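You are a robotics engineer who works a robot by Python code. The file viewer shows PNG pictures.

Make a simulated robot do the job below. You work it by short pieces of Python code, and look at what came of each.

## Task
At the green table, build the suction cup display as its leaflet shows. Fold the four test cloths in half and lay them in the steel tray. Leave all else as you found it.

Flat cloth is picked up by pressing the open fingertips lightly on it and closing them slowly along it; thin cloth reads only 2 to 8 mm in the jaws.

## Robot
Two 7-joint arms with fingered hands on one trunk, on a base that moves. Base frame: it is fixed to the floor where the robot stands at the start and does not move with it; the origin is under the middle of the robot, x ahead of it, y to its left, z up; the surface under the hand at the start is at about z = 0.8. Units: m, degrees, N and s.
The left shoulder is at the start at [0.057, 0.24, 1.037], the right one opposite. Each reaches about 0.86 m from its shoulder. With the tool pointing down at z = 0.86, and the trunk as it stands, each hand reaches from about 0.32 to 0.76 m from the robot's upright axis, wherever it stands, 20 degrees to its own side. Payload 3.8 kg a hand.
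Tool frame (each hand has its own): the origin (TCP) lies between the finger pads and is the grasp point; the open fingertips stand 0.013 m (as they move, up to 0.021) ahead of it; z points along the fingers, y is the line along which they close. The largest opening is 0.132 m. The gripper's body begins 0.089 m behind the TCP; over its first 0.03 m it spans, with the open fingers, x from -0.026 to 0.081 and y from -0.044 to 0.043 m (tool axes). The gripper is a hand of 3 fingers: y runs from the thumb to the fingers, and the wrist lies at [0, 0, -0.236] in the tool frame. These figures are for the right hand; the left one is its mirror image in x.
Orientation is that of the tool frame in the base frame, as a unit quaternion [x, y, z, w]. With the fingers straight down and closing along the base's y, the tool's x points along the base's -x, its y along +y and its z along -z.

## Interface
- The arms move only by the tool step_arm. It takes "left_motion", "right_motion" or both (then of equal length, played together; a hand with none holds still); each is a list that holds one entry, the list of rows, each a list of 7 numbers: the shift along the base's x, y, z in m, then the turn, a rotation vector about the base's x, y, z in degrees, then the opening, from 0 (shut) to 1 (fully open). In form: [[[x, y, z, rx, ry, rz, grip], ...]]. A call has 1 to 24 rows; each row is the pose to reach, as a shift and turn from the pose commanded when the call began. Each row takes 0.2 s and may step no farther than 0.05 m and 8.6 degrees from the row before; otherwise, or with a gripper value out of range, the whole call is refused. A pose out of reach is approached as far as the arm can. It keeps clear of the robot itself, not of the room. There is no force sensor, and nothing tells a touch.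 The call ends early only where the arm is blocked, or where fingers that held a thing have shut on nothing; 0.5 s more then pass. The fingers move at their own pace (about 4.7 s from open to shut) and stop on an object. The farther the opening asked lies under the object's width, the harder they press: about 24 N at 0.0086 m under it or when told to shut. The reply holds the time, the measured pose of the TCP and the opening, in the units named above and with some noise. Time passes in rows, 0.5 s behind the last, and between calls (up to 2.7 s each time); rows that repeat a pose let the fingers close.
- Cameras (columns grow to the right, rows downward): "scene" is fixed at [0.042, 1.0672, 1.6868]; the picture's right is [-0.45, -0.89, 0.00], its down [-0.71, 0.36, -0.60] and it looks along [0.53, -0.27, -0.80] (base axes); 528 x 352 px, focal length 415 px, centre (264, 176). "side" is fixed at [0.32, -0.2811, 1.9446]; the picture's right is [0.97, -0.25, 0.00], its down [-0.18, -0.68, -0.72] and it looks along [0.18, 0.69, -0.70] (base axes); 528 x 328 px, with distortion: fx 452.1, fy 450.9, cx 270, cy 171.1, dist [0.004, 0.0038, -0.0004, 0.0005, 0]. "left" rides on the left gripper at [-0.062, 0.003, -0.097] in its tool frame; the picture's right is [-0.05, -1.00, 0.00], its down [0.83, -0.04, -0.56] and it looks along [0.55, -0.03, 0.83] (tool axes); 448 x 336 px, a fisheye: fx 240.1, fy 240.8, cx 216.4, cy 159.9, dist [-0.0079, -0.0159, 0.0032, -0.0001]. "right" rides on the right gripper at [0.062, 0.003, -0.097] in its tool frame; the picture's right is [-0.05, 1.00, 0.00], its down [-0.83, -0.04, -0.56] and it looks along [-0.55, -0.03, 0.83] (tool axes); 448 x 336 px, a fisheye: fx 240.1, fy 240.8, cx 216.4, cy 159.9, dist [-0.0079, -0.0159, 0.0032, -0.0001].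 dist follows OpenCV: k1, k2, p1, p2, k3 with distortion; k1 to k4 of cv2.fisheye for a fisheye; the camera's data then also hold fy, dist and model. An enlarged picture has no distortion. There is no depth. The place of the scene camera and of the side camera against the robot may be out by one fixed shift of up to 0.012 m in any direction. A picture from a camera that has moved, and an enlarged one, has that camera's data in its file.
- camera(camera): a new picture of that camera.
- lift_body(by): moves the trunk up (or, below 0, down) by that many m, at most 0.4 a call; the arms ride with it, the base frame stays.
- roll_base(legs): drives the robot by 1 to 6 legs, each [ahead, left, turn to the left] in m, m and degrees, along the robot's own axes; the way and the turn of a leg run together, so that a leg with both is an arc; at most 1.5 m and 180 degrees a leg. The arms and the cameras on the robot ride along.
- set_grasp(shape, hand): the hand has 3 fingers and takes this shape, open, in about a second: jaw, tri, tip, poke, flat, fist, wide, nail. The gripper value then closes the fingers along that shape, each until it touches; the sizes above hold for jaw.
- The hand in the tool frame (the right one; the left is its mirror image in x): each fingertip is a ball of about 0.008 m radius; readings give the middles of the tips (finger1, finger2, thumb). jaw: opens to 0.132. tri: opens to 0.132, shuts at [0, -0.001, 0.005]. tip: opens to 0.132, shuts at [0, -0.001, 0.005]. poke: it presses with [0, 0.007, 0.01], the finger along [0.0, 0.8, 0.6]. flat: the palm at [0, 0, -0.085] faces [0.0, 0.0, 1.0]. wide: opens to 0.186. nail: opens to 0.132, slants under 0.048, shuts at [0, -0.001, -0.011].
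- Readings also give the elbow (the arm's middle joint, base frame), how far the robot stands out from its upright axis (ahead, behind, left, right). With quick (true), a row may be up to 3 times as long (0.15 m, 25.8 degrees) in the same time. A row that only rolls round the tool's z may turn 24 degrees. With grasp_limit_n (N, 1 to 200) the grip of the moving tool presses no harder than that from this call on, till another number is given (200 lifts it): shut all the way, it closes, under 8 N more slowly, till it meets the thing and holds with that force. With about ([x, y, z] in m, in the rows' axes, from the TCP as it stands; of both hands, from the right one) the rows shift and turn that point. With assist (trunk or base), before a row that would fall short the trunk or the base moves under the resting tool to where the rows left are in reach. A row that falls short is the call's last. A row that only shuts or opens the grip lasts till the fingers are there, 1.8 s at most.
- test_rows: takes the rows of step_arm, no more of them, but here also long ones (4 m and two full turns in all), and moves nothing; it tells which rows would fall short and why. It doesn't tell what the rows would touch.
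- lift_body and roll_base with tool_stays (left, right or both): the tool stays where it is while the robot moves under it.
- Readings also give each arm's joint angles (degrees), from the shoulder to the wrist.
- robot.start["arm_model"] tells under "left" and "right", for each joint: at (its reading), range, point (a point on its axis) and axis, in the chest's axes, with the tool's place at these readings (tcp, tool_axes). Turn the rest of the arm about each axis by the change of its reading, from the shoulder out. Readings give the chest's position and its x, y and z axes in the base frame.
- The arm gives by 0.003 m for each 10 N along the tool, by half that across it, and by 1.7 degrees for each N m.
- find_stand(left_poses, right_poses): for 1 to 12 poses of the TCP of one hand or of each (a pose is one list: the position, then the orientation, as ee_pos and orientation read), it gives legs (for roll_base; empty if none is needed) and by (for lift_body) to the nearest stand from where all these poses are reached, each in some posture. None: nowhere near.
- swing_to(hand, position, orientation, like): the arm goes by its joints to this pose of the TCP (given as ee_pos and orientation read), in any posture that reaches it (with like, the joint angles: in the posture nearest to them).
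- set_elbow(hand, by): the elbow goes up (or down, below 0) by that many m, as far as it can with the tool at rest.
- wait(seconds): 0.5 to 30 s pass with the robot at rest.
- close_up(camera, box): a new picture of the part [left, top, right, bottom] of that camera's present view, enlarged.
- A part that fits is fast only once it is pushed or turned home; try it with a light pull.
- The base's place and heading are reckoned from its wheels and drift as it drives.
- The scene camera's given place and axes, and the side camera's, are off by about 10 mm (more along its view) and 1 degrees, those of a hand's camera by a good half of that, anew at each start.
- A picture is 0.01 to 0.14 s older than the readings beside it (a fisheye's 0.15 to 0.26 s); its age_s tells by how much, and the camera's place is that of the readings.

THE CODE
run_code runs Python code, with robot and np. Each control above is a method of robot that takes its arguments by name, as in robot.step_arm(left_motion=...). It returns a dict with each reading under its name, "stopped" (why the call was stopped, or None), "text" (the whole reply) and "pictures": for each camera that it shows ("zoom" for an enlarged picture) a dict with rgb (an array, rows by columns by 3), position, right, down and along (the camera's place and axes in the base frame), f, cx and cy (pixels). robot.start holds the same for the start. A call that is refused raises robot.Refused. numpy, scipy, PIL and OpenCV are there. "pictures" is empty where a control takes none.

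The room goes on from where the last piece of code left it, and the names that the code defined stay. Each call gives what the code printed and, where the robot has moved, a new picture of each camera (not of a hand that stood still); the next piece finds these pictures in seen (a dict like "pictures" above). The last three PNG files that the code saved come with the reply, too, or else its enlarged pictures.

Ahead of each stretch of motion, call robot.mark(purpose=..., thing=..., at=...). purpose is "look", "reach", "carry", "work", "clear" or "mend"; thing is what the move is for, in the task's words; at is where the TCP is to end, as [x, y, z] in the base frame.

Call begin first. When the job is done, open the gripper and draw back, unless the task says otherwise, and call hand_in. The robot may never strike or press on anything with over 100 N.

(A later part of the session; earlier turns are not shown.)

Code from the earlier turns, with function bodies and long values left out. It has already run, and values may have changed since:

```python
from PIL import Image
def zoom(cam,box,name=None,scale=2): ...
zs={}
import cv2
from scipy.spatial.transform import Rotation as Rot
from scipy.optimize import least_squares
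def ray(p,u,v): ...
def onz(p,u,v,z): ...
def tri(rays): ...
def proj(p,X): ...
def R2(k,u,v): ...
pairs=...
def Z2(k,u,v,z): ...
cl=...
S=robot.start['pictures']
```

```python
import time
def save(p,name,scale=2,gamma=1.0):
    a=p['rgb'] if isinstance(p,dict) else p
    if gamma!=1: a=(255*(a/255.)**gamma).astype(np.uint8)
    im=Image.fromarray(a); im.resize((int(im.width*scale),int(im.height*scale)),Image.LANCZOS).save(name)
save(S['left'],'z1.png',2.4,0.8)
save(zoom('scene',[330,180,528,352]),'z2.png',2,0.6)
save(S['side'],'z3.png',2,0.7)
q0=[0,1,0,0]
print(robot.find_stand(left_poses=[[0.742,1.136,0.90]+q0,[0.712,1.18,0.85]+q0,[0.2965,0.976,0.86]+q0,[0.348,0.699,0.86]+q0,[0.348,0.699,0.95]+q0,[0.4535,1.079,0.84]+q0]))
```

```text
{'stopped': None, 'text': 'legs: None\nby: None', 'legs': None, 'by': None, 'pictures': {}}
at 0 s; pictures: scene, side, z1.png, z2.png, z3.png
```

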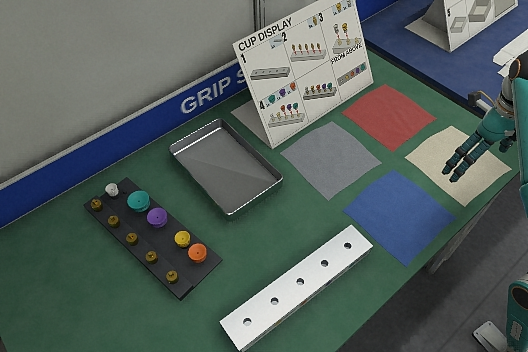

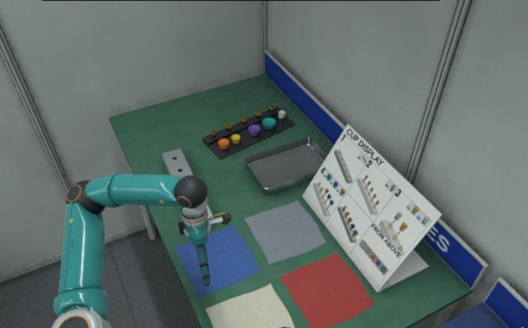

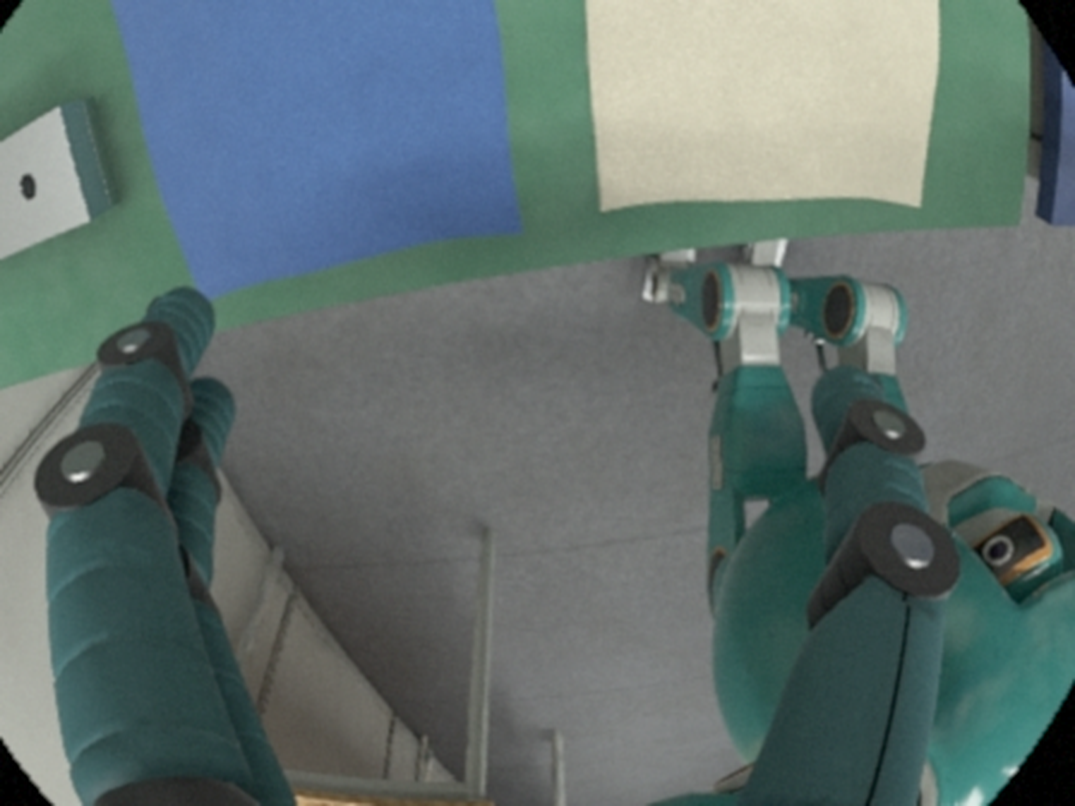

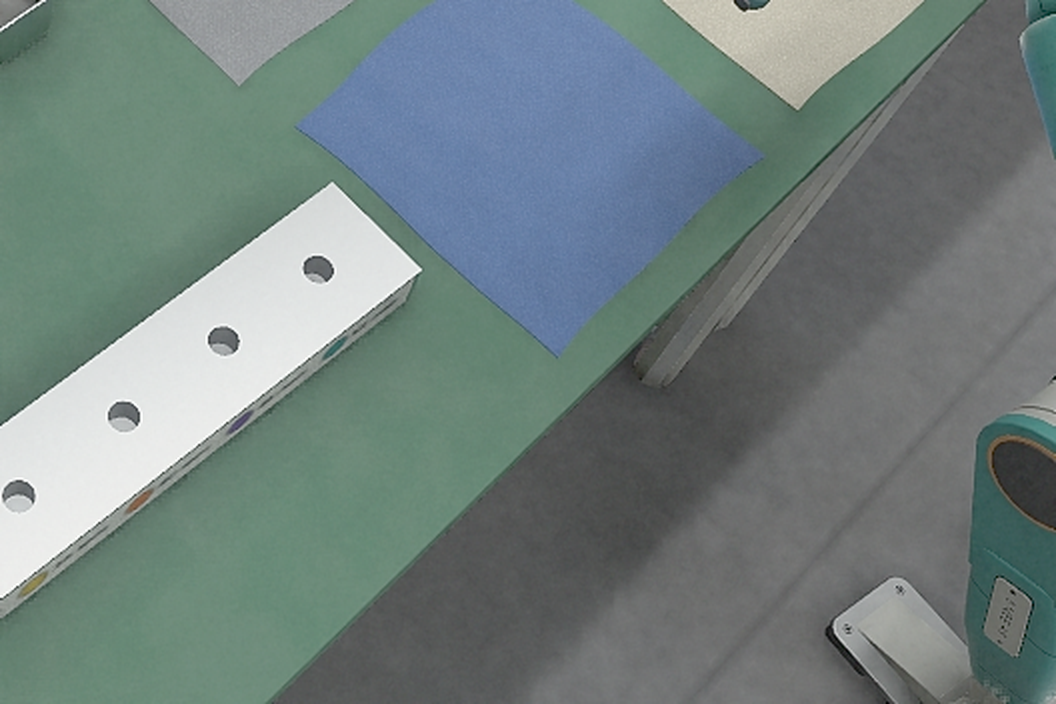

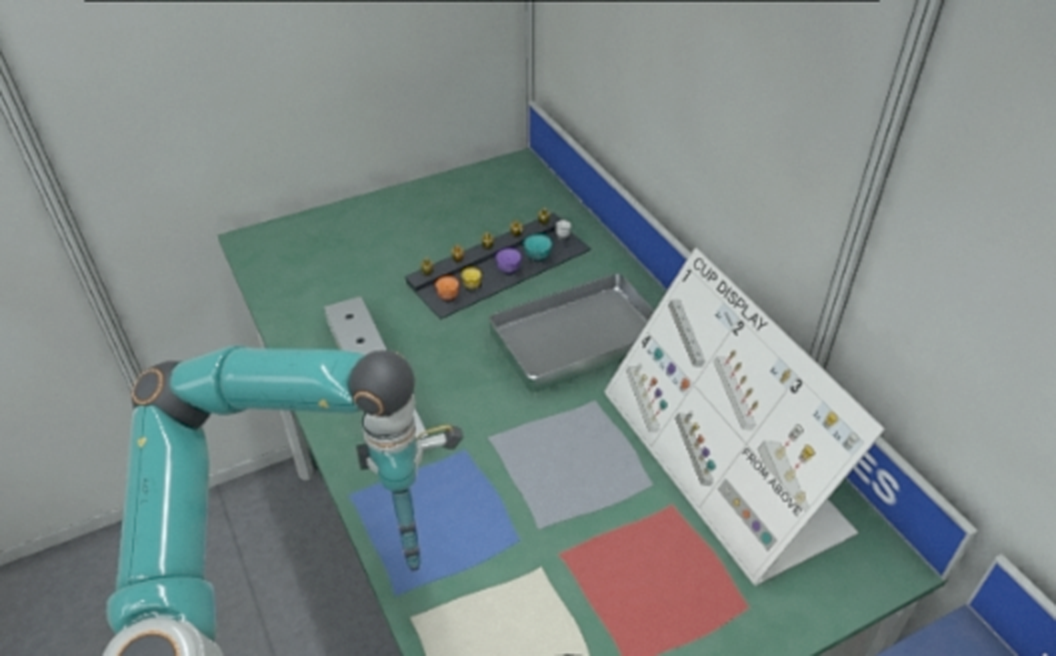

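```python
AM=robot.start['arm_model']
st=robot.start
def fk_chest(hand,q):
    m=AM[hand]
    R=np.eye(3);t=np.zeros(3);pts=[]
    for i in range(7):
        p=np.array(m['point'][i]);a=np.array(m['axis'][i]);a=a/np.linalg.norm(a)
        pts.append(R@p+t)
        Ri=Rot.from_rotvec(a*np.radians(q[i]-m['at'][i])).as_matrix()
        t=R@(p-Ri@p)+t; R=R@Ri
    return R@np.array(m['tcp'])+t, R@np.array(m['tool_axes']).T, np.array(pts)
def chest(s): return np.array(s['chest position']),np.array(s['chest axes']).T
def fk(hand,q,s):
    c,C=chest(s);p,R,pts=fk_chest(hand,q)
    return c+C@p,C@R,c+pts@C.T
print(fk('left',AM['left']['at'],st)); print(fk('right',AM['right']['at'],st))
def Rdown(yaw): return Rot.from_euler('z',yaw,degrees=True)*Rot.from_quat([0,1,0,0])
def rows_to(hand,s,pos,R,grip=1.0,n=1):
    p0=np.array(s[hand+'_ee_pos']);R0=Rot.from_quat(s[hand+'_orientation'])
    rv=(R*R0.inv()).as_rotvec(degrees=True)
    return [list((np.array(pos)-p0)*(i+1)/n)+list(rv*(i+1)/n)+[grip] for i in range(n)]
for pos,yaw in [([0.7,0.24,0.85],0),([0.75,0.24,0.85],0),([0.28,0.24,0.85],0),([0.28,0.1,0.85],0),([0.25,0.45,0.85],0),([0.7,0.24,0.85],-90),([0.7,0.24,0.85],90)]:
    t=time.time()
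    r=robot.test_rows(left_motion=[rows_to('left',st,pos,Rdown(yaw))])
    print(pos,yaw,{k:v for k,v in r.items() if k not in('pictures','text')},time.time()-t)
print(r['text'])
```

```text
(array([0.3293, 0.4173, 0.9939]), array([[-1.    , -0.0043, -0.0042],
       [-0.0044,  1.    ,  0.008 ],
       [ 0.0042,  0.008 , -1.    ]]), array([[0.0672, 0.1741, 1.0207],
       [0.057 , 0.2404, 1.0369],
       [0.0568, 0.3341, 1.0608],
       [0.0825, 0.5495, 1.1299],
       [0.1696, 0.523 , 1.1705],
       [0.3303, 0.4154, 1.2303],
       [0.33  , 0.4159, 1.1753]]))
(array([0.4401, 0.0399, 0.9591]), array([[-0.9999,  0.0111,  0.0022],
       [ 0.0112,  0.9999, -0.0002],
       [-0.0022, -0.0002, -1.0001]]), array([[ 0.0672, -0.1737,  1.0207],
       [ 0.0965, -0.2324,  1.0423],
       [ 0.1873, -0.2472,  1.0723],
       [ 0.4022, -0.2528,  1.1471],
       [ 0.4331, -0.1606,  1.169 ],
       [ 0.4395,  0.04  ,  1.1954],
       [ 0.4397,  0.04  ,  1.1404]]))
[0.7, 0.24, 0.85] 0 {'stopped': None, 'left hand would fall short': 'row 1 (row 1: joint 2 at its end (1 is at the shoulder); short by 0.134 m and 0.0 degrees; another posture of the arm reaches the last pose; with assist the robot looks for a place from which the rows are in reach)', 'left fingertips at the last pose, as now bent (base frame)': [[0.712, 0.314, 0.845], [0.688, 0.314, 0.845], [0.7, 0.165, 0.846]]} 0.12755346298217773
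[0.75, 0.24, 0.85] 0 {'stopped': None, 'left hand would fall short': 'row 1 (row 1: joint 2 at its end (1 is at the shoulder); short by 0.181 m and 0.0 degrees; no clear posture reaches the last pose from here; it does with the base 0.1 m ahead and 0.0 to the left; it does with the tool turned by [21.0, -21.0, 0.0] degrees about the base axes; with assist the robot looks for a place from which the rows are in reach)', 'left fingertips at the last pose, as now bent (base frame)': [[0.762, 0.314, 0.845], [0.738, 0.314, 0.845], [0.75, 0.165, 0.846]]} 0.1590576171875
[0.28, 0.24, 0.85] 0 {'stopped': None, 'left hand would fall short': 'row 1 (row 1: joint 4 at its end (1 is at the shoulder); short by 0.046 m and 0.0 degrees; the last pose is in reach with the trunk moved by -0.1 m; with assist the robot looks for a place from which the rows are in reach)', 'left fingertips at the last pose, as now bent (base frame)': [[0.292, 0.314, 0.845], [0.268, 0.314, 0.845], [0.28, 0.165, 0.846]]} 0.08371424674987793
[0.28, 0.1, 0.85] 0 {'stopped': None, 'left hand would fall short': 'row 1 (row 1: joint 2 at its end (1 is at the shoulder); short by 0.02 m and 0.0 degrees; the last pose is in reach with the trunk moved by -0.1 m; with assist the robot looks for a place from which the rows are in reach)', 'left fingertips at the last pose, as now bent (base frame)': [[0.292, 0.174, 0.845], [0.268, 0.174, 0.845], [0.28, 0.025, 0.846]]} 0.10290122032165527
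[0.25, 0.45, 0.85] 0 {'stopped': None, 'every row is in reach': '', 'left fingertips at the last pose, as now bent (base frame)': [[0.262, 0.524, 0.845], [0.238, 0.524, 0.845], [0.25, 0.375, 0.846]]} 0.05104565620422363
[0.7, 0.24, 0.85] -90 {'stopped': None, 'left hand would fall short': 'row 1 (row 1: joint 2 at its end (1 is at the shoulder); short by 0.134 m and 28.0 degrees; another posture of the arm reaches the last pose; with assist the robot looks for a place from which the rows are in reach)', 'left fingertips at the last pose, as now bent (base frame)': [[0.774, 0.228, 0.845], [0.774, 0.252, 0.845], [0.625, 0.24, 0.846]]} 0.1163489818572998
[0.7, 0.24, 0.85] 90 {'stopped': None, 'left hand would fall short': 'row 1 (row 1: joint 2 at its end (1 is at the shoulder); short by 0.134 m and 27.0 degrees; another posture of the arm reaches the last pose; with assist the robot looks for a place from which the rows are in reach)', 'left fingertips at the last pose, as now bent (base frame)': [[0.626, 0.252, 0.845], [0.626, 0.228, 0.845], [0.775, 0.24, 0.846]]} 0.1090230941772461
left hand would fall short: row 1 (row 1: joint 2 at its end (1 is at the shoulder); short by 0.134 m and 27.0 degrees; another posture of the arm reaches the last pose; with assist the robot looks for a place from which the rows are in reach)
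left fingertips at the last pose, as now bent (base frame): [[0.626, 0.252, 0.845], [0.626, 0.228, 0.845], [0.775, 0.24, 0.846]]
at 0 s; pictures: scene, side
```

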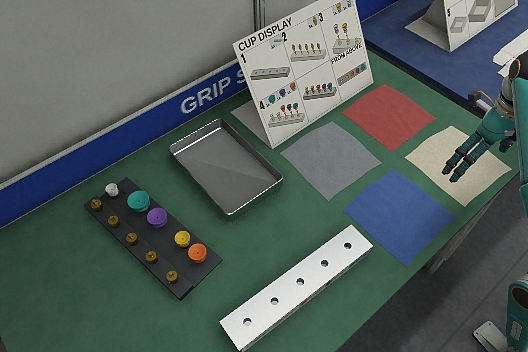

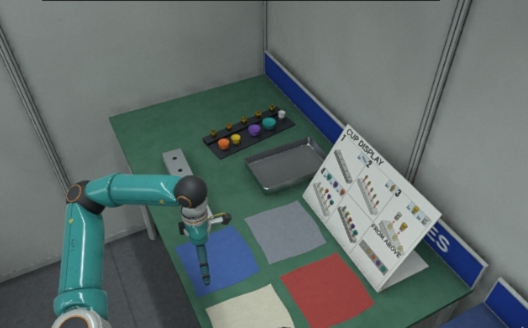

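```python
def ik(hand,pos,R,q0,s,w=0.0,qref=None,margin=0):
    rng=np.array(AM[hand]['range']);lo=rng[:,0]+margin;hi=rng[:,1]-margin
    q0=np.clip(np.array(q0,float),lo+1e-3,hi-1e-3)
    if qref is None:qref=q0
    Rm=R.as_matrix()
    def f(q):
        p,Rq,_=fk(hand,q,s)
        return np.r_[(p-pos)*1000,Rot.from_matrix(Rq@Rm.T).as_rotvec()*300,w*(q-qref)]
    r=least_squares(f,q0,bounds=(lo,hi),max_nfev=60)
    e=f(r.x)
    return r.x,np.linalg.norm(e[:3]),np.linalg.norm(e[3:6])/300*57.3
qB=[120,45,-70,95,100,-95,0]
for pos in [[0.3,0.24,0.85],[0.3,0.3,0.85],[0.3,0.1,0.85],[0.45,0.24,0.85],[0.6,0.3,0.85],[0.7,0.3,0.85],[0.72,0.3,0.85],[0.74,0.3,0.84],[0.6,0.55,0.84],[0.55,0.6,0.84],[0.5,0.68,0.84]]:
    q,e1,e2=ik('left',np.array(pos),Rdown(0),qB,st,w=0.01)
    print(pos,q.round(0),round(e1,1),round(e2,1),fk('left',q,st)[2][3])
```

```text
[0.3, 0.24, 0.85] [  67.   75.  -11.  144.  105. -113.  172.] 18.8 2.7 [0.2583 0.5104 0.9673]
[0.3, 0.3, 0.85] [ 37. 147. -13. 144. 128. -47. 129.] 7.1 1.0 [0.1194 0.4301 1.2783]
[0.3, 0.1, 0.85] [ 170.   57. -129.  139.  122.  -47.  172.] 15.1 4.8 [0.2975 0.3345 1.2783]
[0.45, 0.24, 0.85] [116.  85. -77. 121. 101. -86. 152.] 0.0 0.0 [0.2855 0.4895 1.1017]
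[0.6, 0.3, 0.85] [115.  73. -77.  81.  98. -90. 125.] 0.0 0.0 [0.3385 0.4455 1.0813]
[0.7, 0.3, 0.85] [118.  50. -77.  36.  94. -94. 102.] 0.0 0.0 [0.4036 0.3351 1.0655]
[0.72, 0.3, 0.85] [121.  38. -76.  11.  91. -94.  90.] 3.2 0.5 [0.4183 0.2681 1.0626]
[0.74, 0.3, 0.84] [120.  37. -72.  11.  87. -92.  90.] 15.0 2.3 [0.4188 0.267  1.0568]
[0.6, 0.55, 0.84] [108.  79. -77.  45.  99. -91.  81.] 0.0 0.0 [0.3101 0.4764 1.0679]
[0.55, 0.6, 0.84] [105.  89. -79.  52. 103. -89.  78.] 0.0 0.0 [0.2652 0.5082 1.0774]
[0.5, 0.68, 0.84] [101.  92. -79.  41. 105. -89.  63.] 0.0 0.0 [0.2482 0.5184 1.0749]
at 0 s; pictures: none, as the robot has not moved
```

```python
TH=np.radians(13.3)
U=np.array([np.cos(TH),np.sin(TH),0]);V=np.array([-np.sin(TH),np.cos(TH),0])
def uv(X): X=np.array(X); return np.array([X@U,X@V,X[2]])
def xy(u,v,z): return u*U+v*V+np.array([0,0,z])
X,_=tri([R2('sc_cl',865,85),R2('side_cl',290,140)]);print('box',X,X-np.array(st['left_ee_pos']))
print('cam proj',proj(zs['side_cl'],S['left']['position'])*2,proj(zs['sc_cl'],S['left']['position'])*2, 'tcp',proj(zs['side_cl'],st['left_ee_pos'])*2)
print('left wall floor',[uv(onz(S['side'],a/2,b/2,0)) for a,b in [(0,565),(120,522),(285,462)]])
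print('table leg',uv(onz(S['side'],304/2,478/2,0)),uv(onz(S['scene'],430,272,0)))
print('table corners',[uv(onz(S['side'],a/2,b/2,0.8)) for a,b in [(220,236),(529,149),(943,580)]])
print('back strip bottom',[uv(onz(S['scene'],a,b,0.8)) for a,b in [(0,228),(150,143),(240,90)]])
print('leaflet',[uv(x) for x in ([0.8426,0.7394,1.0669],[0.6975,0.7035,0.8089],[0.7911,0.2974,0.8107])])
zs['side_hand']=zoom('side',[150,165,260,295],'z1.png')
zs['sc_hand']=zoom('scene',[420,60,528,195],'z2.png')
```

```text
box [0.3999 0.4136 1.1149] [ 0.0705 -0.0035  0.1209]
cam proj [[285.8624 156.1211]] [[855.824  132.3043]] tcp [[183.4879 297.9157]]
left wall floor [array([-0.3582,  1.342 ,  0.    ]), array([-0.0767,  1.3349,  0.    ]), array([0.3519, 1.3269, 0.    ])]
table leg [0.3811 1.2503 0.    ] [0.3912 0.0003 0.    ]
table corners [array([0.3613, 1.2771, 0.8   ]), array([1.0764, 1.2717, 0.8   ]), array([ 1.0761, -0.0093,  0.8   ])]
back strip bottom [array([1.088, 1.195, 0.8  ]), array([1.0916, 0.7724, 0.8   ]), array([1.1016, 0.4397, 0.8   ])]
leaflet [array([0.9901, 0.5257, 1.0669]), array([0.8406, 0.5242, 0.8089]), array([0.8383, 0.1074, 0.8107])]
at 0 s; pictures: z1.png, z2.png
```

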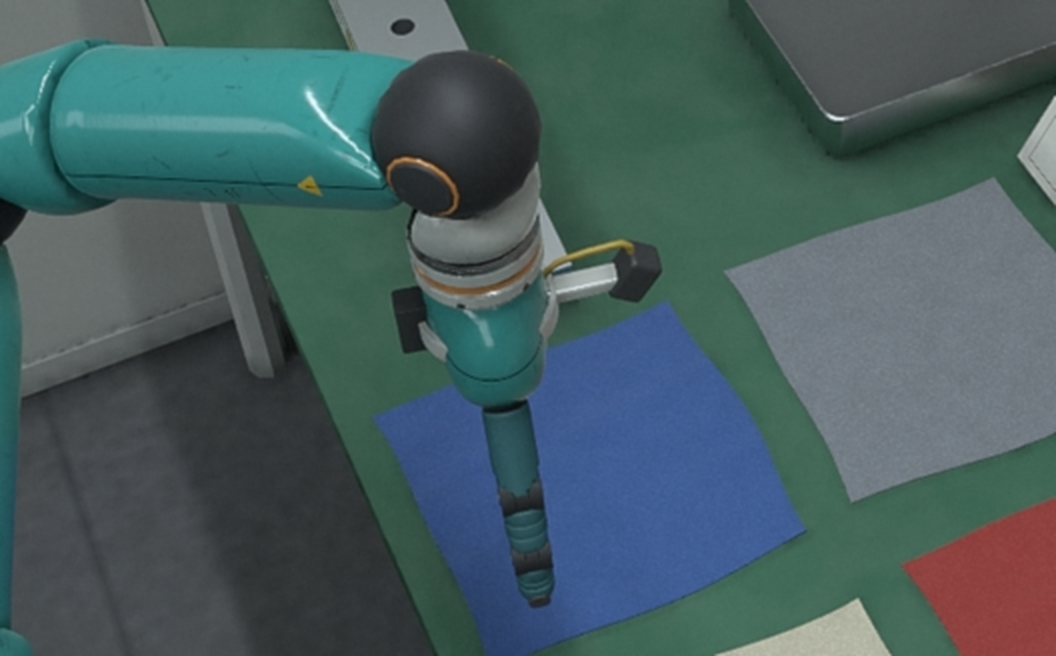

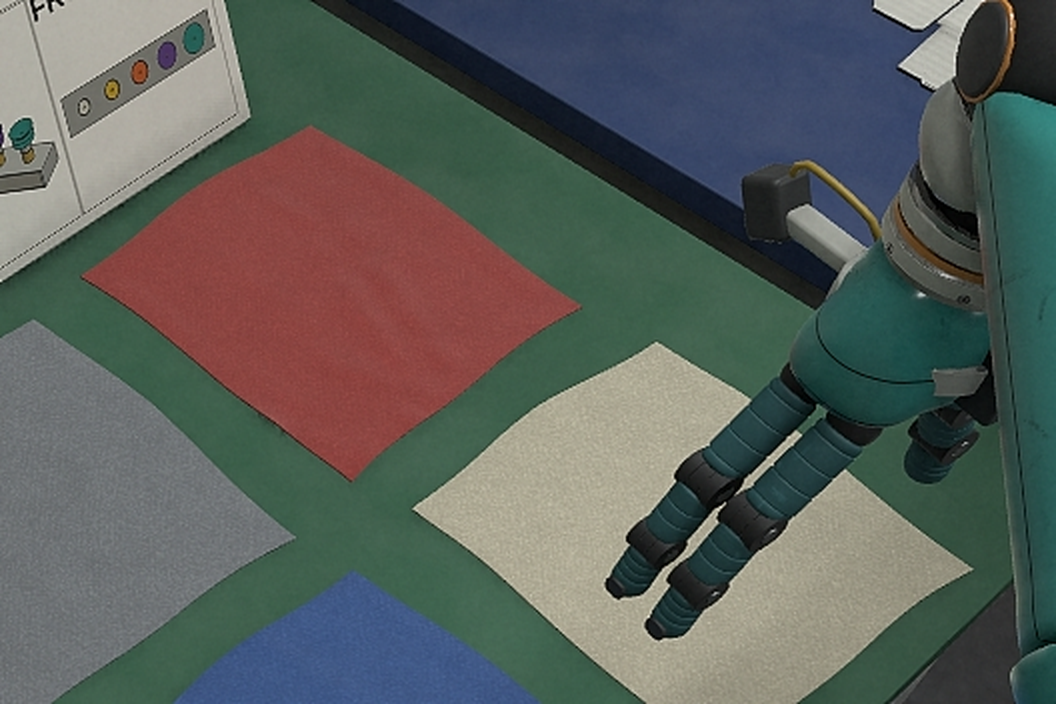

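```python
pins0=np.array([[0.4535,1.0792,0.8553],[0.5179,1.1044,0.8555],[0.5828,1.1301,0.8548],[0.6475,1.1559,0.8546],[0.7122,1.1807,0.8543]])
holes0=np.array([[0.2933,0.9757,0.835],[0.3061,0.9066,0.835],[0.319,0.8374,0.835],[0.3318,0.7682,0.835],[0.3445,0.699,0.835]])
cups0={'orange':[0.4803,1.0095,0.8366],'yellow':[0.5297,1.027,0.8358],'purple':[0.6101,1.0603,0.8368],'teal':[0.6749,1.0862,0.8369],'white':[0.7418,1.1364,0.8341]}
def stand_state(u,v,h):
    Rz=Rot.from_euler('z',h+13.3,degrees=True).as_matrix()
    c,C=chest(st)
    return {'chest position':xy(u,v,0)+Rz@c,'chest axes':(Rz@C).T,'R':Rz,'o':xy(u,v,0)}
def show(sA,name,P,z,camaz,q0):
    pos=np.array([P[0],P[1],z])
    q,e1,e2=ik('left',pos,Rdown(camaz+13.3),q0,sA,w=0.02)
    pts=fk('left',q,sA)[2]
    print(name,q.round(0),round(e1,1),round(e2,1),'elbow',uv(pts[3]).round(2),'rob',(sA['R'].T@(pos-sA['o'])).round(3))
for h,A,B in [(-40,(0.04,0.78),(0.17,0.78))]:
  for q0 in ([115,75,-77,100,100,-90,-70],[-56,110,110,100,-70,100,100]):
    print(h,q0)
    sA=stand_state(*A,h);sB=stand_state(*B,h)
    for i in (0,1,2): show(sA,'A pin%d'%(i+1),pins0[i],0.84,188,q0)
    for k in('orange','purple'): show(sA,'A '+k,cups0[k],0.84,188,q0)
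    for i in (0,1,2,3): show(sA,'A h%d'%(i+1),holes0[i],0.85,98,q0)
    for i in (3,4): show(sB,'B pin%d'%(i+1),pins0[i],0.84,188,q0)
    for k in('white','teal'): show(sB,'B '+k,cups0[k],0.84,188,q0)
    for i in (3,4): show(sB,'B h%d'%(i+1),holes0[i],0.85,98,q0)
```

```text
-40 [115, 75, -77, 100, 100, -90, -70]
A pin1 [108. 121. -88. 104. 106. -79. -36.] 0.0 0.0 elbow [0.46 1.14 1.13] rob [0.391 0.545 0.84 ]
A pin2 [106. 112. -87.  85. 107. -81. -47.] 0.0 0.0 elbow [0.5  1.1  1.12] rob [0.437 0.596 0.84 ]
A pin3 [103. 101. -84.  60. 108. -85. -59.] 0.0 0.0 elbow [0.54 1.05 1.09] rob [0.484 0.648 0.84 ]
A orange [108. 111. -84. 102. 104. -81. -27.] 0.0 0.0 elbow [0.51 1.1  1.12] rob [0.446 0.494 0.84 ]
A purple [106.  92. -81.  57. 104. -87. -53.] 0.0 0.0 elbow [0.56 1.01 1.08] rob [0.539 0.598 0.84 ]
A h1 [116. 130. -85. 144. 104. -81. -94.] 0.0 0.0 elbow [0.42 1.17 1.13] rob [0.294 0.38  0.85 ]
A h2 [114. 114. -79. 142. 104. -81. -79.] 0.0 0.0 elbow [0.49 1.11 1.12] rob [0.337 0.324 0.85 ]
A h3 [114.  98. -75. 136. 103. -84. -68.] 0.0 0.0 elbow [0.55 1.04 1.11] rob [0.379 0.268 0.85 ]
A h4 [116.  83. -74. 127. 101. -86. -62.] 0.0 0.0 elbow [0.58 0.96 1.1 ] rob [0.422 0.212 0.85 ]
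B pin4 [106. 113. -88.  81. 108. -81. -51.] 0.0 0.0 elbow [0.63 1.11 1.12] rob [0.43  0.617 0.84 ]
B pin5 [102. 100. -84.  55. 109. -85. -64.] 0.0 0.0 elbow [0.67 1.05 1.09] rob [0.477 0.668 0.84 ]
B white [104.  92. -81.  48. 105. -88. -62.] 0.0 0.0 elbow [0.69 1.01 1.08] rob [0.523 0.642 0.84 ]
B teal [106. 104. -84.  80. 106. -83. -42.] 0.0 0.0 elbow [0.66 1.07 1.11] rob [0.486 0.567 0.84 ]
B h4 [122.  70. -74. 143. 103. -85. -31.] 0.0 0.0 elbow [0.71 0.88 1.11] rob [0.322 0.129 0.85 ]
B h5 [123.  58. -75. 130. 101. -86. -33.] 0.0 0.0 elbow [0.7  0.82 1.1 ] rob [0.365 0.072 0.85 ]
-40 [-56, 110, 110, 100, -70, 100, 100]
A pin1 [-66. 100.  87.  97. -75.  80. 145.] 0.0 0.0 elbow [0.47 1.14 1.12] rob [0.391 0.545 0.84 ]
A pin2 [-66. 109.  85.  77. -73.  81. 133.] 0.0 0.0 elbow [0.5  1.1  1.11] rob [0.437 0.596 0.84 ]
A pin3 [-66. 123.  81.  47. -67.  84. 117.] 0.0 0.0 elbow [0.54 1.04 1.1 ] rob [0.484 0.648 0.84 ]
A orange [-66. 111.  90.  94. -76.  81. 152.] 0.0 0.0 elbow [0.5  1.09 1.12] rob [0.446 0.494 0.84 ]
A purple [-66. 133.  85.  41. -70.  86. 121.] 0.0 0.0 elbow [0.55 0.98 1.09] rob [0.539 0.598 0.84 ]
A h1 [-62.  93.  93. 138. -77.  81.  89.] 0.0 0.0 elbow [0.44 1.17 1.12] rob [0.294 0.38  0.85 ]
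A h2 [-64. 107.  99. 134. -77.  82. 101.] 0.0 0.0 elbow [0.49 1.11 1.12] rob [0.337 0.324 0.85 ]
A h3 [-65. 122. 102. 128. -79.  84. 109.] 0.0 0.0 elbow [0.53 1.04 1.11] rob [0.379 0.268 0.85 ]
A h4 [-63. 136. 103. 118. -80.  86. 114.] 0.0 0.0 elbow [0.55 0.97 1.1 ] rob [0.422 0.212 0.85 ]
B pin4 [-66. 109.  84.  74. -72.  81. 129.] 0.0 0.0 elbow [0.63 1.1  1.11] rob [0.43  0.617 0.84 ]
B pin5 [-66. 124.  78.  41. -64.  84. 112.] 0.0 0.0 elbow [0.67 1.03 1.09] rob [0.477 0.668 0.84 ]
B white [-66. 136.  77.  27. -62.  87. 110.] 0.1 0.0 elbow [0.69 0.97 1.08] rob [0.523 0.642 0.84 ]
B teal [-66. 118.  87.  70. -73.  83. 136.] 0.0 0.0 elbow [0.66 1.06 1.11] rob [0.486 0.567 0.84 ]
B h4 [-58. 146. 104. 135. -78.  85. 142.] 0.0 0.0 elbow [0.68 0.91 1.11] rob [0.322 0.129 0.85 ]
B h5 [-45. 147.  90. 128. -74.  74. 134.] 31.1 4.5 elbow [0.67 0.9  1.14] rob [0.365 0.072 0.85 ]
at 0 s; pictures: none, as the robot has not moved
```

```python
from scipy.spatial.transform import Slerp
G={'s':robot.start}
cmd={h:{'p':np.array(st[h+'_ee_pos']),'R':Rot.from_quat(st[h+'_orientation']),'g':1.0} for h in('left','right')}
def sync(hands=('left','right')):
    s=G['s']
    for h in hands:
        cmd[h]['p']=np.array(s[h+'_ee_pos']);cmd[h]['R']=Rot.from_quat(s[h+'_orientation'])
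def brief(r,hands=('left',)):
    out=['t %.1f stopped %s'%(r['t'],r['stopped'])]
    for h in hands:
        R=Rot.from_quat(r[h+'_orientation'])
        out.append('%s p %s (cmd %s) z-axis %s w %.4f q %s elbow(uv) %s'%(h,np.array(r[h+'_ee_pos']),cmd[h]['p'].round(4),R.as_matrix()[:,2].round(3),r[h+'_width'],np.round(r[h+'_joint angles']).astype(int),uv(r[h+'_elbow']).round(2)))
    out.append('base %s chest %s'%(r['robot x, y, heading'],r['chest position']))
    print(' | '.join(out))
def dense(p0,R0,wps,blend=0.03):
    # waypoints (pos,R) -> dense path with rounded corners
    P=[np.array(p0,float)]+[np.array(w[0],float) for w in wps]
    Rs=[R0]
    for w in wps: Rs.append(w[1] if w[1] is not None else Rs[-1])
    L=[max(np.linalg.norm(P[i+1]-P[i]),np.degrees((Rs[i+1]*Rs[i].inv()).magnitude())*0.05/8.6*0.5,1e-5) for i in range(len(P)-1)]
    s=np.r_[0,np.cumsum(L)];N=max(60,int(s[-1]/0.0005))
    t=np.linspace(0,s[-1],N);P=np.array(P)
    X=np.stack([np.interp(t,s,P[:,k]) for k in range(3)],1)
    RV=np.array([(r*R0.inv()).as_rotvec() for r in Rs]);Y=np.stack([np.interp(t,s,RV[:,k]) for k in range(3)],1)
    if len(P)>2 and blend>0:
        k=max(1,int(min(blend,min(L[0],L[-1])*0.8)/(t[1]-t[0])))
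        def sm(A):
            Ap=np.r_[2*A[0]-A[k:0:-1],A,2*A[-1]-A[-2:-k-2:-1]]
            w=np.ones(2*k+1)/(2*k+1)
            return np.stack([np.convolve(Ap[:,j],w,'valid') for j in range(3)],1)
        X=sm(X);Y=sm(Y)
    return X,Y
def plan(hand,wps,grip=None,v=0.04,w=7.5,blend=0.03,n=None,ease=0.25,gspan=(0,1)):
    c=cmd[hand];X,Y=dense(c['p'],c['R'],wps,blend)
    d=np.maximum(np.linalg.norm(np.diff(X,axis=0),axis=1)/v,np.degrees(np.linalg.norm(np.diff(Y,axis=0),axis=1))/w)+1e-9
    s=np.r_[0,np.cumsum(d)]
    if n is None: n=max(1,int(np.ceil(s[-1]/(1-ease))))
    tt=np.linspace(0,1,401);vel=np.minimum(1,np.minimum(tt,1-tt)/max(ease,1e-6)) if ease>0 else np.ones_like(tt)
    pr=np.r_[0,np.cumsum((vel[1:]+vel[:-1])/2)];pr/=pr[-1]
    f=np.interp(np.arange(1,n+1)/n,tt,pr)*s[-1]
    g0=c['g'];g1=g0 if grip is None else grip
    rows=[]
    for i,x in enumerate(f):
        p=[np.interp(x,s,X[:,k]) for k in range(3)];y=[np.interp(x,s,Y[:,k]) for k in range(3)]
        a=np.clip(((i+1)/n-gspan[0])/(gspan[1]-gspan[0]),0,1)
        rows.append([float(z) for z in list(np.array(p)-c['p'])+list(np.degrees(y))+[g0+(g1-g0)*a]])
    return rows
def play(left=None,right=None,quiet=False,**kw):
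    args={}
    if left is not None: args['left_motion']=[left]
    if right is not None: args['right_motion']=[right]
    r=robot.step_arm(**args,**kw);G['s']=r
    hs=[]
    for h,rows in(('left',left),('right',right)):
        if rows is None: continue
        hs.append(h);e=rows[-1]
        cmd[h]['p']=cmd[h]['p']+np.array(e[:3]);cmd[h]['R']=Rot.from_rotvec(e[3:6],degrees=True)*cmd[h]['R'];cmd[h]['g']=e[6]
    if r['stopped']: print('!!! STOPPED',r['stopped']); sync(hs)
    if 'short' in r['text']: print(r['text'])
    if not quiet: brief(r,hs)
    return r
def test(left=None,right=None):
    args={}
    if left is not None: args['left_motion']=[left]
    if right is not None: args['right_motion']=[right]
    r=robot.test_rows(**args);t=[l for l in r['text'].split('\n') if 'fingertips' not in l]
    ok='every row is in reach' in r['text'] and 'fall short' not in r['text']
    if not ok: print('TEST:',t)
    return ok
W=0.132
rr=plan('right',[([0.35,-0.27,0.98],Rdown(-10))])
ll=[[0,0,0,0,0,0,0.045/W]]*len(rr)
print(len(rr),test(left=ll,right=rr))
robot.mark(purpose='clear',thing='the space over the display bar',at=[0.35,-0.27,0.98])
r=play(left=ll,right=rr)
print(r['text'])
```

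```text
11 True
t 2.8 stopped None | left p [0.3294 0.4172 0.9939] (cmd [0.3294 0.4171 0.994 ]) z-axis [-0.004  0.008 -1.   ] w 0.0455 q [-57  98 114 116 -64 108 -56] elbow(uv) [0.21 0.52 1.13] | right p [ 0.35   -0.2698  0.9798] (cmd [ 0.35 -0.27  0.98]) z-axis [-0.002 -0.002 -1.   ] w 0.1319 q [ 125  100  -60  131  123 -102  -14] elbow(uv) [ 0.08 -0.56  1.14] | base [-0.0031, -0.0003, 0.3] chest [0.05, 0.0002, 1.0313]
t: 2.8
left_ee_pos: [0.3294, 0.4172, 0.9939]
left_orientation: [-0.003, 1.0, 0.004, -0.002]
left_width: 0.0455
left_shape: jaw
left_fingertips: [[-0.0123, 0.0296, 0.0045], [0.0118, 0.0298, 0.0049], [0.0006, -0.032, 0.0036]]
left_joint angles: [-56.6, 98.4, 113.7, 116.4, -64.1, 107.6, -56.0]
left_elbow: [0.0818, 0.549, 1.13]
right_ee_pos: [0.35, -0.2698, 0.9798]
right_orientation: [0.088, 0.996, -0.001, -0.001]
right_width: 0.1319
right_shape: jaw
right_fingertips: [[0.0115, 0.0734, 0.0045], [-0.0114, 0.0739, 0.0051], [-0.0004, -0.0748, 0.0045]]
right_joint angles: [125.1, 99.9, -59.8, 131.1, 122.8, -102.3, -14.3]
right_elbow: [0.2091, -0.521, 1.138]
left joints allow a turn about the tool's z of: [110.0, -230.0]
right joints allow a turn about the tool's z of: [180.0, -160.0]
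trunk travel left (down, up): [-0.331, 0.151]
robot x, y, heading: [-0.0031, -0.0003, 0.3]
stands out: [0.42, 0.28, 0.62, 0.59]
chest position: [0.05, 0.0002, 1.0313]
chest axes: [[0.8617, 0.0, -0.5075], [0.0, 1.0, 0.0], [0.5075, 0.0, 0.8617]]
at 3 s; pictures: scene, right, left, side
```

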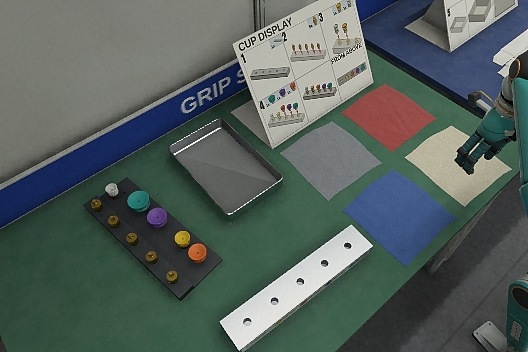

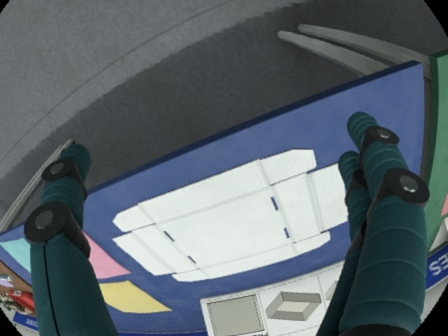

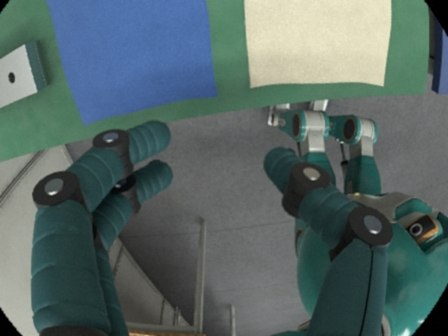

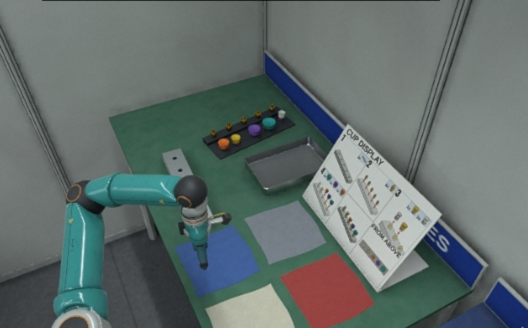

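```python
def zat(cam,X,half=44,name=None,p=None,scale=2):
    p=p or robot.start['pictures'][cam]
    u,v=proj(p,X)[0];H,Wd=p['rgb'].shape[:2];hh=half*H/Wd
    u=np.clip(u,half,Wd-half);v=np.clip(v,hh,H-hh)
    return zoom(cam,[float(u-half),float(v-hh),float(u+half),float(v+hh)],name,scale)
Z0={}
for i in range(5):
    Z0['sc_pin%d'%i]=zat('scene',pins0[i],22);Z0['si_pin%d'%i]=zat('side',pins0[i],22);Z0['sc_h%d'%i]=zat('scene',holes0[i],22)
for k,X in cups0.items():
    Z0['sc_'+k]=zat('scene',X,22);Z0['si_'+k]=zat('side',X,22)
def mosaic(ps,name,cols=3,scale=1):
    ims=[p['rgb'] if isinstance(p,dict) else p for p in ps];h=max(i.shape[0] for i in ims);w=max(i.shape[1] for i in ims)
    rows=(len(ims)+cols-1)//cols;M=np.zeros((rows*h,cols*w,3),np.uint8)
    for k,i in enumerate(ims): M[k//cols*h:k//cols*h+i.shape[0],k%cols*w:k%cols*w+i.shape[1]]=i
    save(M,name,scale)
print(Z0['sc_pin0']['f'],Z0['si_pin0']['f'])
mosaic([Z0['sc_pin0'],Z0['si_pin0'],Z0['sc_h0'],Z0['sc_h4']],'z1.png',2)
mosaic([Z0['si_white'],Z0['si_yellow'],Z0['si_orange'],Z0['si_teal']],'z2.png',2)
mosaic([Z0['sc_white'],Z0['sc_yellow'],Z0['sc_orange'],Z0['sc_teal']],'z3.png',2)
```

```text
4969.5 5428.8
at 3 s; pictures: z1.png, z2.png, z3.png
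```

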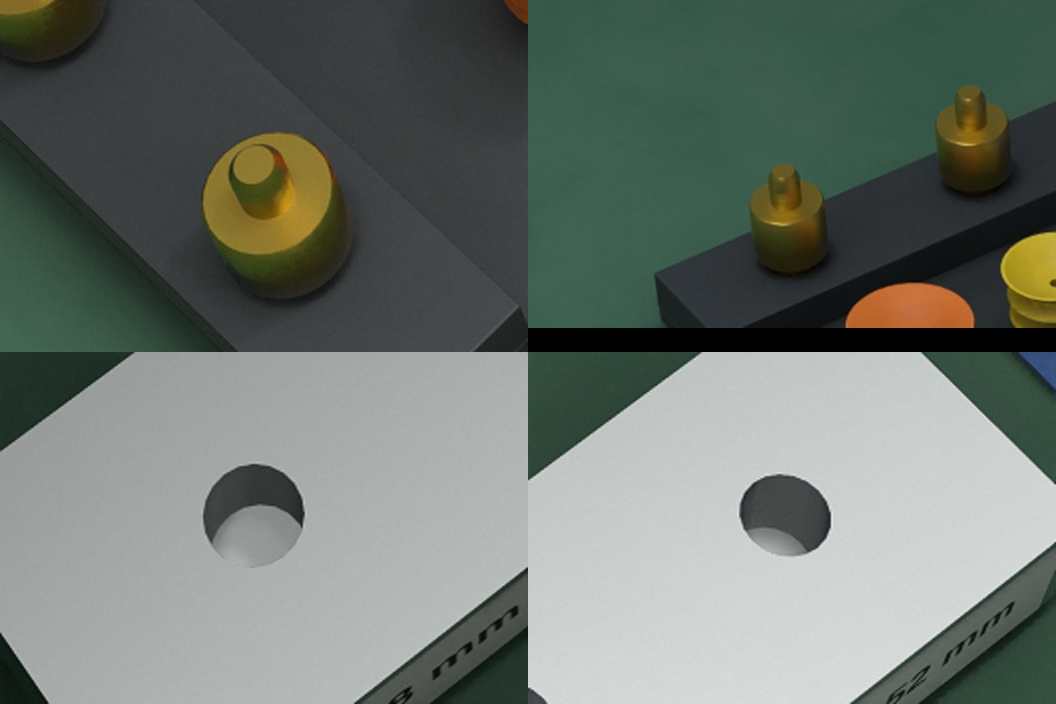

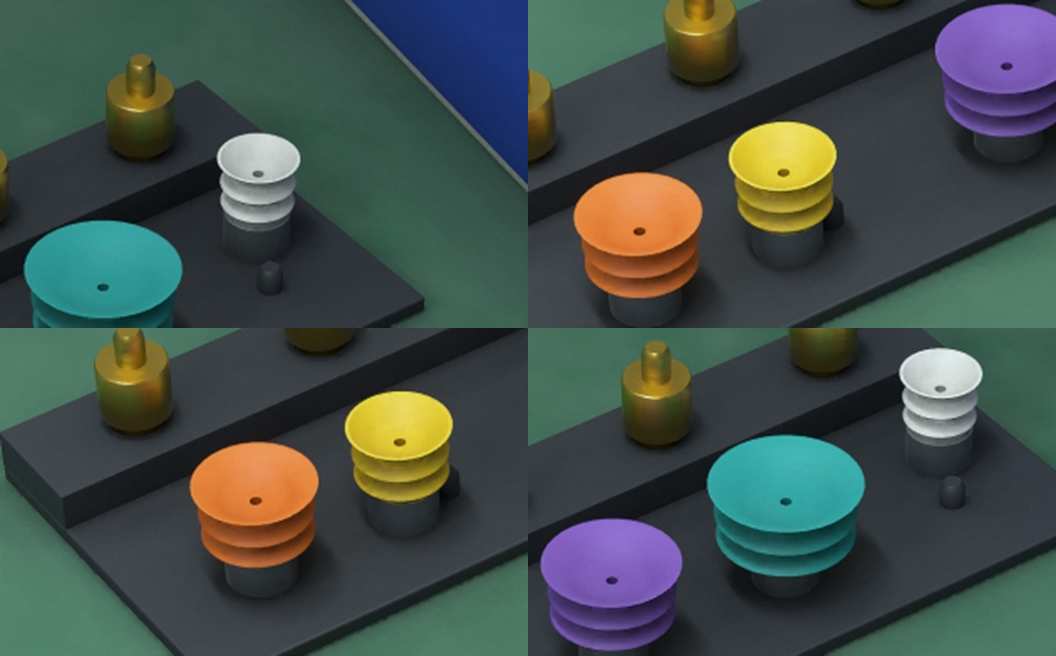

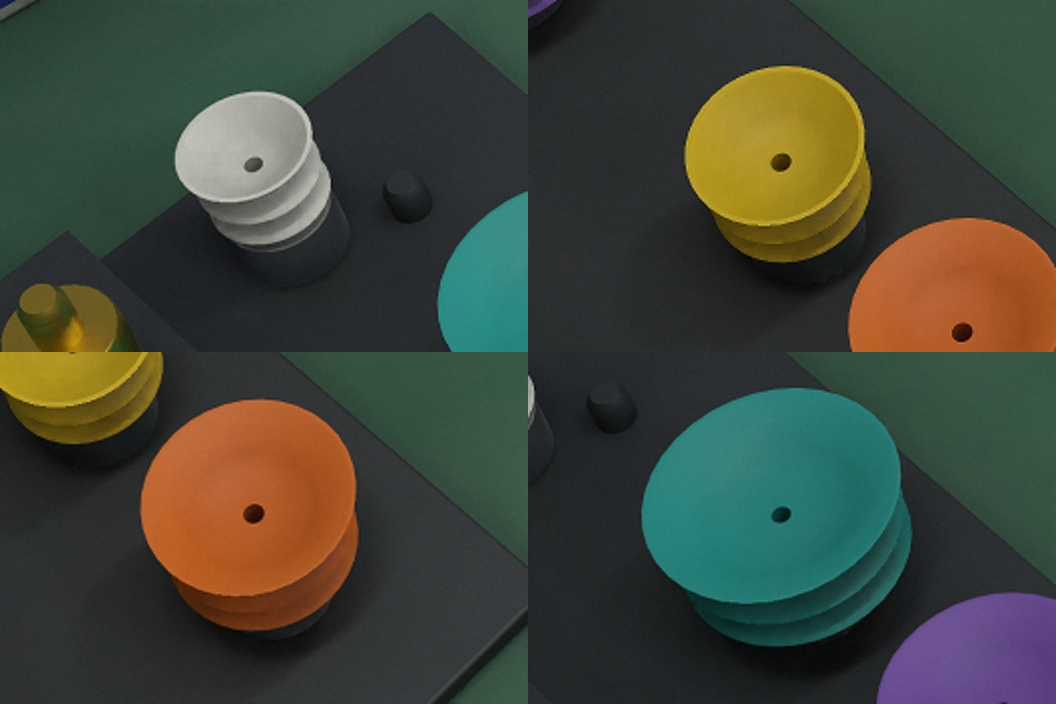

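```python
SA=(0.04,0.78,-40)
sA=stand_state(*SA)
hov=np.array([pins0[0][0],pins0[0][1],0.94])
prob=sA['R'].T@(hov-sA['o'])
bx,by,bh=G['s']['robot x, y, heading']
Rz=Rot.from_euler('z',bh,degrees=True)
ptgt=np.array([bx,by,0])+Rz.apply(prob);Rt=Rdown(-60+40+bh)
q,e1,e2=ik('left',ptgt,Rt,[112,115,-88,104,-75,80,-105],G['s'],w=0.02)
print(ptgt,q,e1,e2,fk('left',q,G['s'])[2][3])
robot.mark(purpose='reach',thing='first brass pin',at=list(map(float,ptgt)))
r=robot.swing_to(hand='left',position=list(map(float,ptgt)),orientation=list(map(float,Rt.as_quat())),like=list(map(float,q)))
G['s']=r;sync(['left']);brief(r);print(r['stands out'])
```

```text
[0.385  0.5464 0.94  ] [ 116.6006  122.3234  -78.3586   99.2655  -72.7824   97.6689 -104.5408] 0.0020160368873204963 0.00024250313131164605 [0.0899 0.5448 1.128 ]
t 9.2 stopped None | left p [0.3849 0.5462 0.94  ] (cmd [0.3849 0.5462 0.94  ]) z-axis [ 0.004 -0.001 -1.   ] w 0.0455 q [ 110  123  -73   99  -71   96 -105] elbow(uv) [0.21 0.51 1.13] | base [-0.0031, -0.0003, 0.3] chest [0.0499, 0.0002, 1.0314]
[0.47, 0.28, 0.62, 0.59]
at 9 s; pictures: scene, left, side
```

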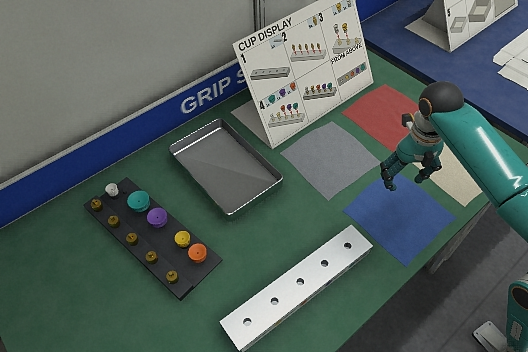

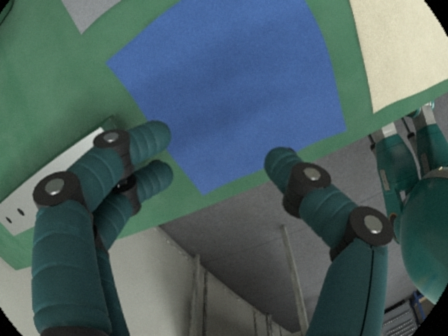

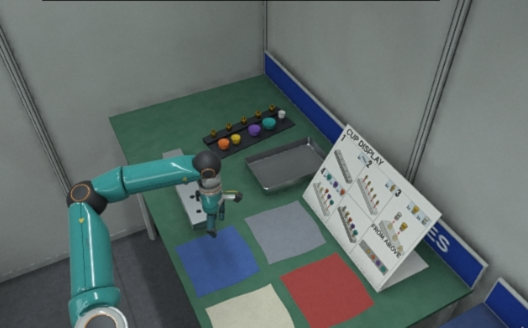

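```python
CAL=[]
def tcpR(s,h='left'): return np.array(s[h+'_ee_pos']),Rot.from_quat(s[h+'_orientation'])
p,R=tcpR(G['s'])
c0={'s':G['s'],'sc':zat('scene',p+[0,0,0.04],44),'si':zat('side',p+[0,0,0.04],44),'left':seen['left'],'lz':zoom('left',[100,80,340,260])}
CAL.append(c0)
mosaic([c0['sc'],c0['si']],'z1.png',2,1.5)
def leg_to(u,v,h):
    bx,by,bh=G['s']['robot x, y, heading']
    d=Rot.from_euler('z',-bh,degrees=True).apply(xy(u,v,0)-[bx,by,0])[:2]
    th=np.radians(h+13.3-bh)
    if abs(th)>1e-4:
        Vm=np.array([[np.sin(th),-(1-np.cos(th))],[1-np.cos(th),np.sin(th)]])/th
        d=np.linalg.solve(Vm,d)
    return [float(d[0]),float(d[1]),float(np.degrees(th))]
leg=leg_to(*SA);print(leg)
robot.mark(purpose='reach',thing='first brass pin',at=list(map(float,hov)))
r=robot.roll_base(legs=[leg]);G['s']=r;sync();brief(r,('left','right'));print(uv(r['robot x, y, heading']))
```

```text
[-0.3121677345798263, 0.7235731607567046, -27.0]
t 16.0 stopped None | left p [0.4615 1.0905 0.9402] (cmd [0.4615 1.0905 0.9402]) z-axis [ 0.003 -0.003 -1.   ] w 0.0455 q [ 110  123  -73   99  -71   96 -105] elbow(uv) [0.47 1.15 1.13] | right p [0.0587 0.3803 0.9797] (cmd [0.0587 0.3803 0.9797]) z-axis [-0.001 -0.002 -1.   ] w 0.1319 q [ 125  100  -60  131  123 -102  -14] elbow(uv) [-0.13  0.26  1.14] | base [-0.1291, 0.781, -27.1] chest [-0.0852, 0.7568, 1.0311]
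[  0.054    0.7898 -27.1   ]
at 16 s; pictures: scene, right, left, side, z1.png
```

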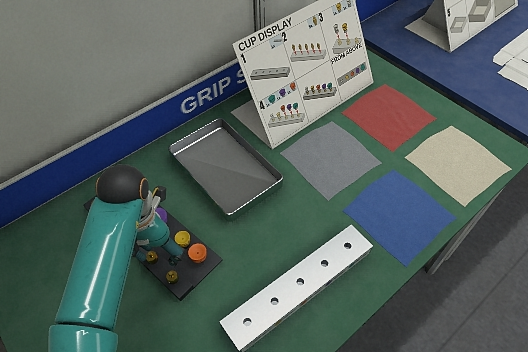

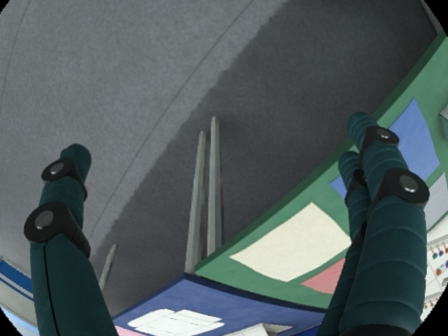

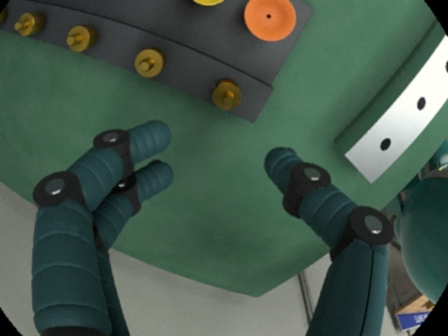

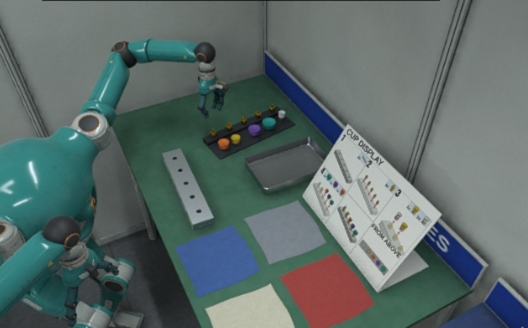

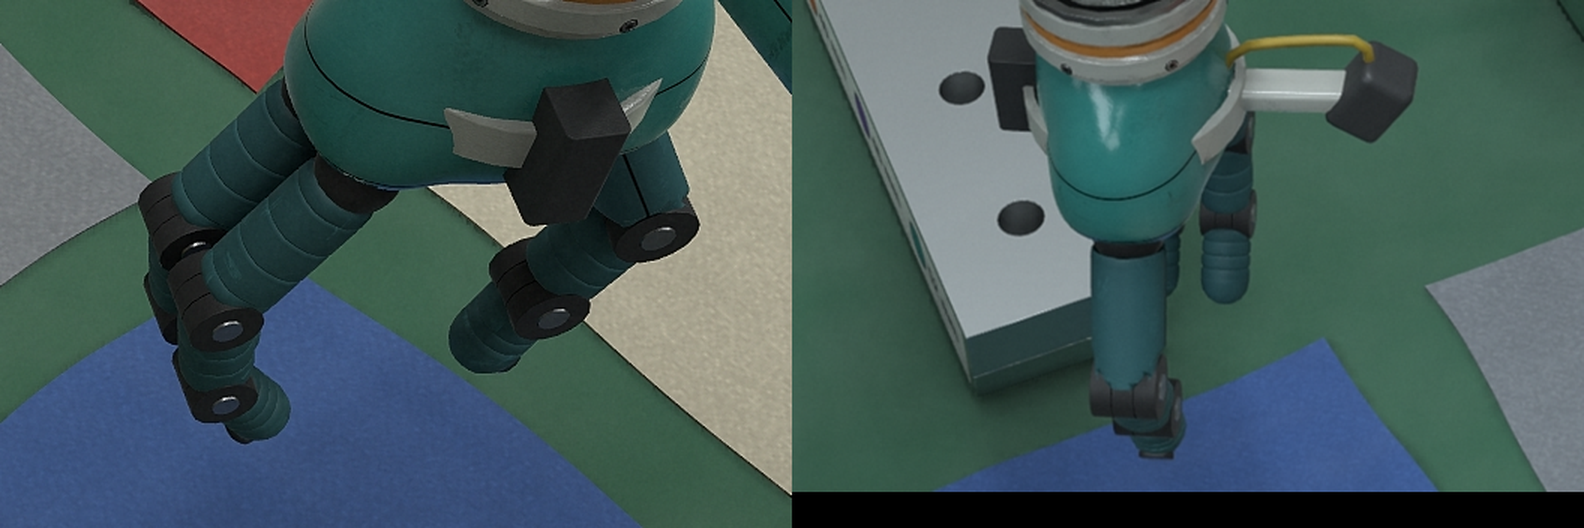

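```python
L=seen['left']
c1={'s':G['s'],'left':L}
c1['pin']=zoom('left',[120,20,300,155],'z1.png')
c1['tips']=zoom('left',[90,90,350,285],'z2.png')
p,R=tcpR(G['s'])
c1['sc']=zat('scene',p+[0,0,-0.04],44);c1['si']=zat('side',p+[0,0,-0.02],44)
mosaic([c1['sc'],c1['si']],'z3.png',2,1.5)
CAL.append(c1)
for k in('pin','tips'): print({a:(b if a!='rgb' else b.shape) for a,b in c1[k].items()})
print({a:(b if a!='rgb' else b.shape) for a,b in L.items()})
print(proj(L,pins0),G['s']['left_fingertips'])
tips=p+R.apply(G['s']['left_fingertips']);print(proj(c1['tips'],tips)*2, proj(c1['si'],tips)*1.5+[792,0],proj(c1['sc'],tips)*1.5)
```

```text
{'position': array([0.5074, 1.0479, 1.0387]), 'right': array([-0.693 , -0.7209,  0.0005]), 'down': array([-0.6009,  0.5781,  0.5519]), 'along': array([-0.3982,  0.3823, -0.8338]), 'f': 493.7, 'cx': 241.8, 'cy': 403.9, 'age_s': 0.182, 'rgb': (448, 448, 3)}
{'position': array([0.5074, 1.0479, 1.0387]), 'right': array([-0.693 , -0.7209,  0.0005]), 'down': array([-0.6009,  0.5781,  0.5519]), 'along': array([-0.3982,  0.3823, -0.8338]), 'f': 328.3, 'cx': 215.7, 'cy': 170.9, 'age_s': 0.182, 'rgb': (448, 448, 3)}
{'position': array([0.5074, 1.0479, 1.0387]), 'right': array([-0.693 , -0.7209,  0.0005]), 'down': array([-0.6009,  0.5781,  0.5519]), 'along': array([-0.3982,  0.3823, -0.8338]), 'f': 240.1, 'cx': 216.4, 'cy': 159.9, 'fy': 240.8, 'dist': array([-0.0079, -0.0159,  0.0032, -0.0001]), 'model': 'fisheye', 'age_s': 0.182, 'rgb': (336, 448, 3)}
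[[234.8393  96.0595]
 [154.0258  62.6761]
 [ 79.9862  38.191 ]
 [ 25.0982  24.6896]
 [-11.9461  17.2813]] [[-0.0123, 0.0296, 0.0045], [0.0118, 0.0298, 0.0049], [0.0006, -0.032, 0.0036]]
[[269.0238 247.9958]
 [279.2405 360.8439]
 [610.4675 329.2554]] [[1251.1863  189.0887]
 [1205.2221  171.6064]
 [1135.4333  253.4594]] [[273.1233 105.2906]
 [218.0471 199.3005]
 [492.8181 240.867 ]]
at 16 s; pictures: z1.png, z2.png, z3.png
```

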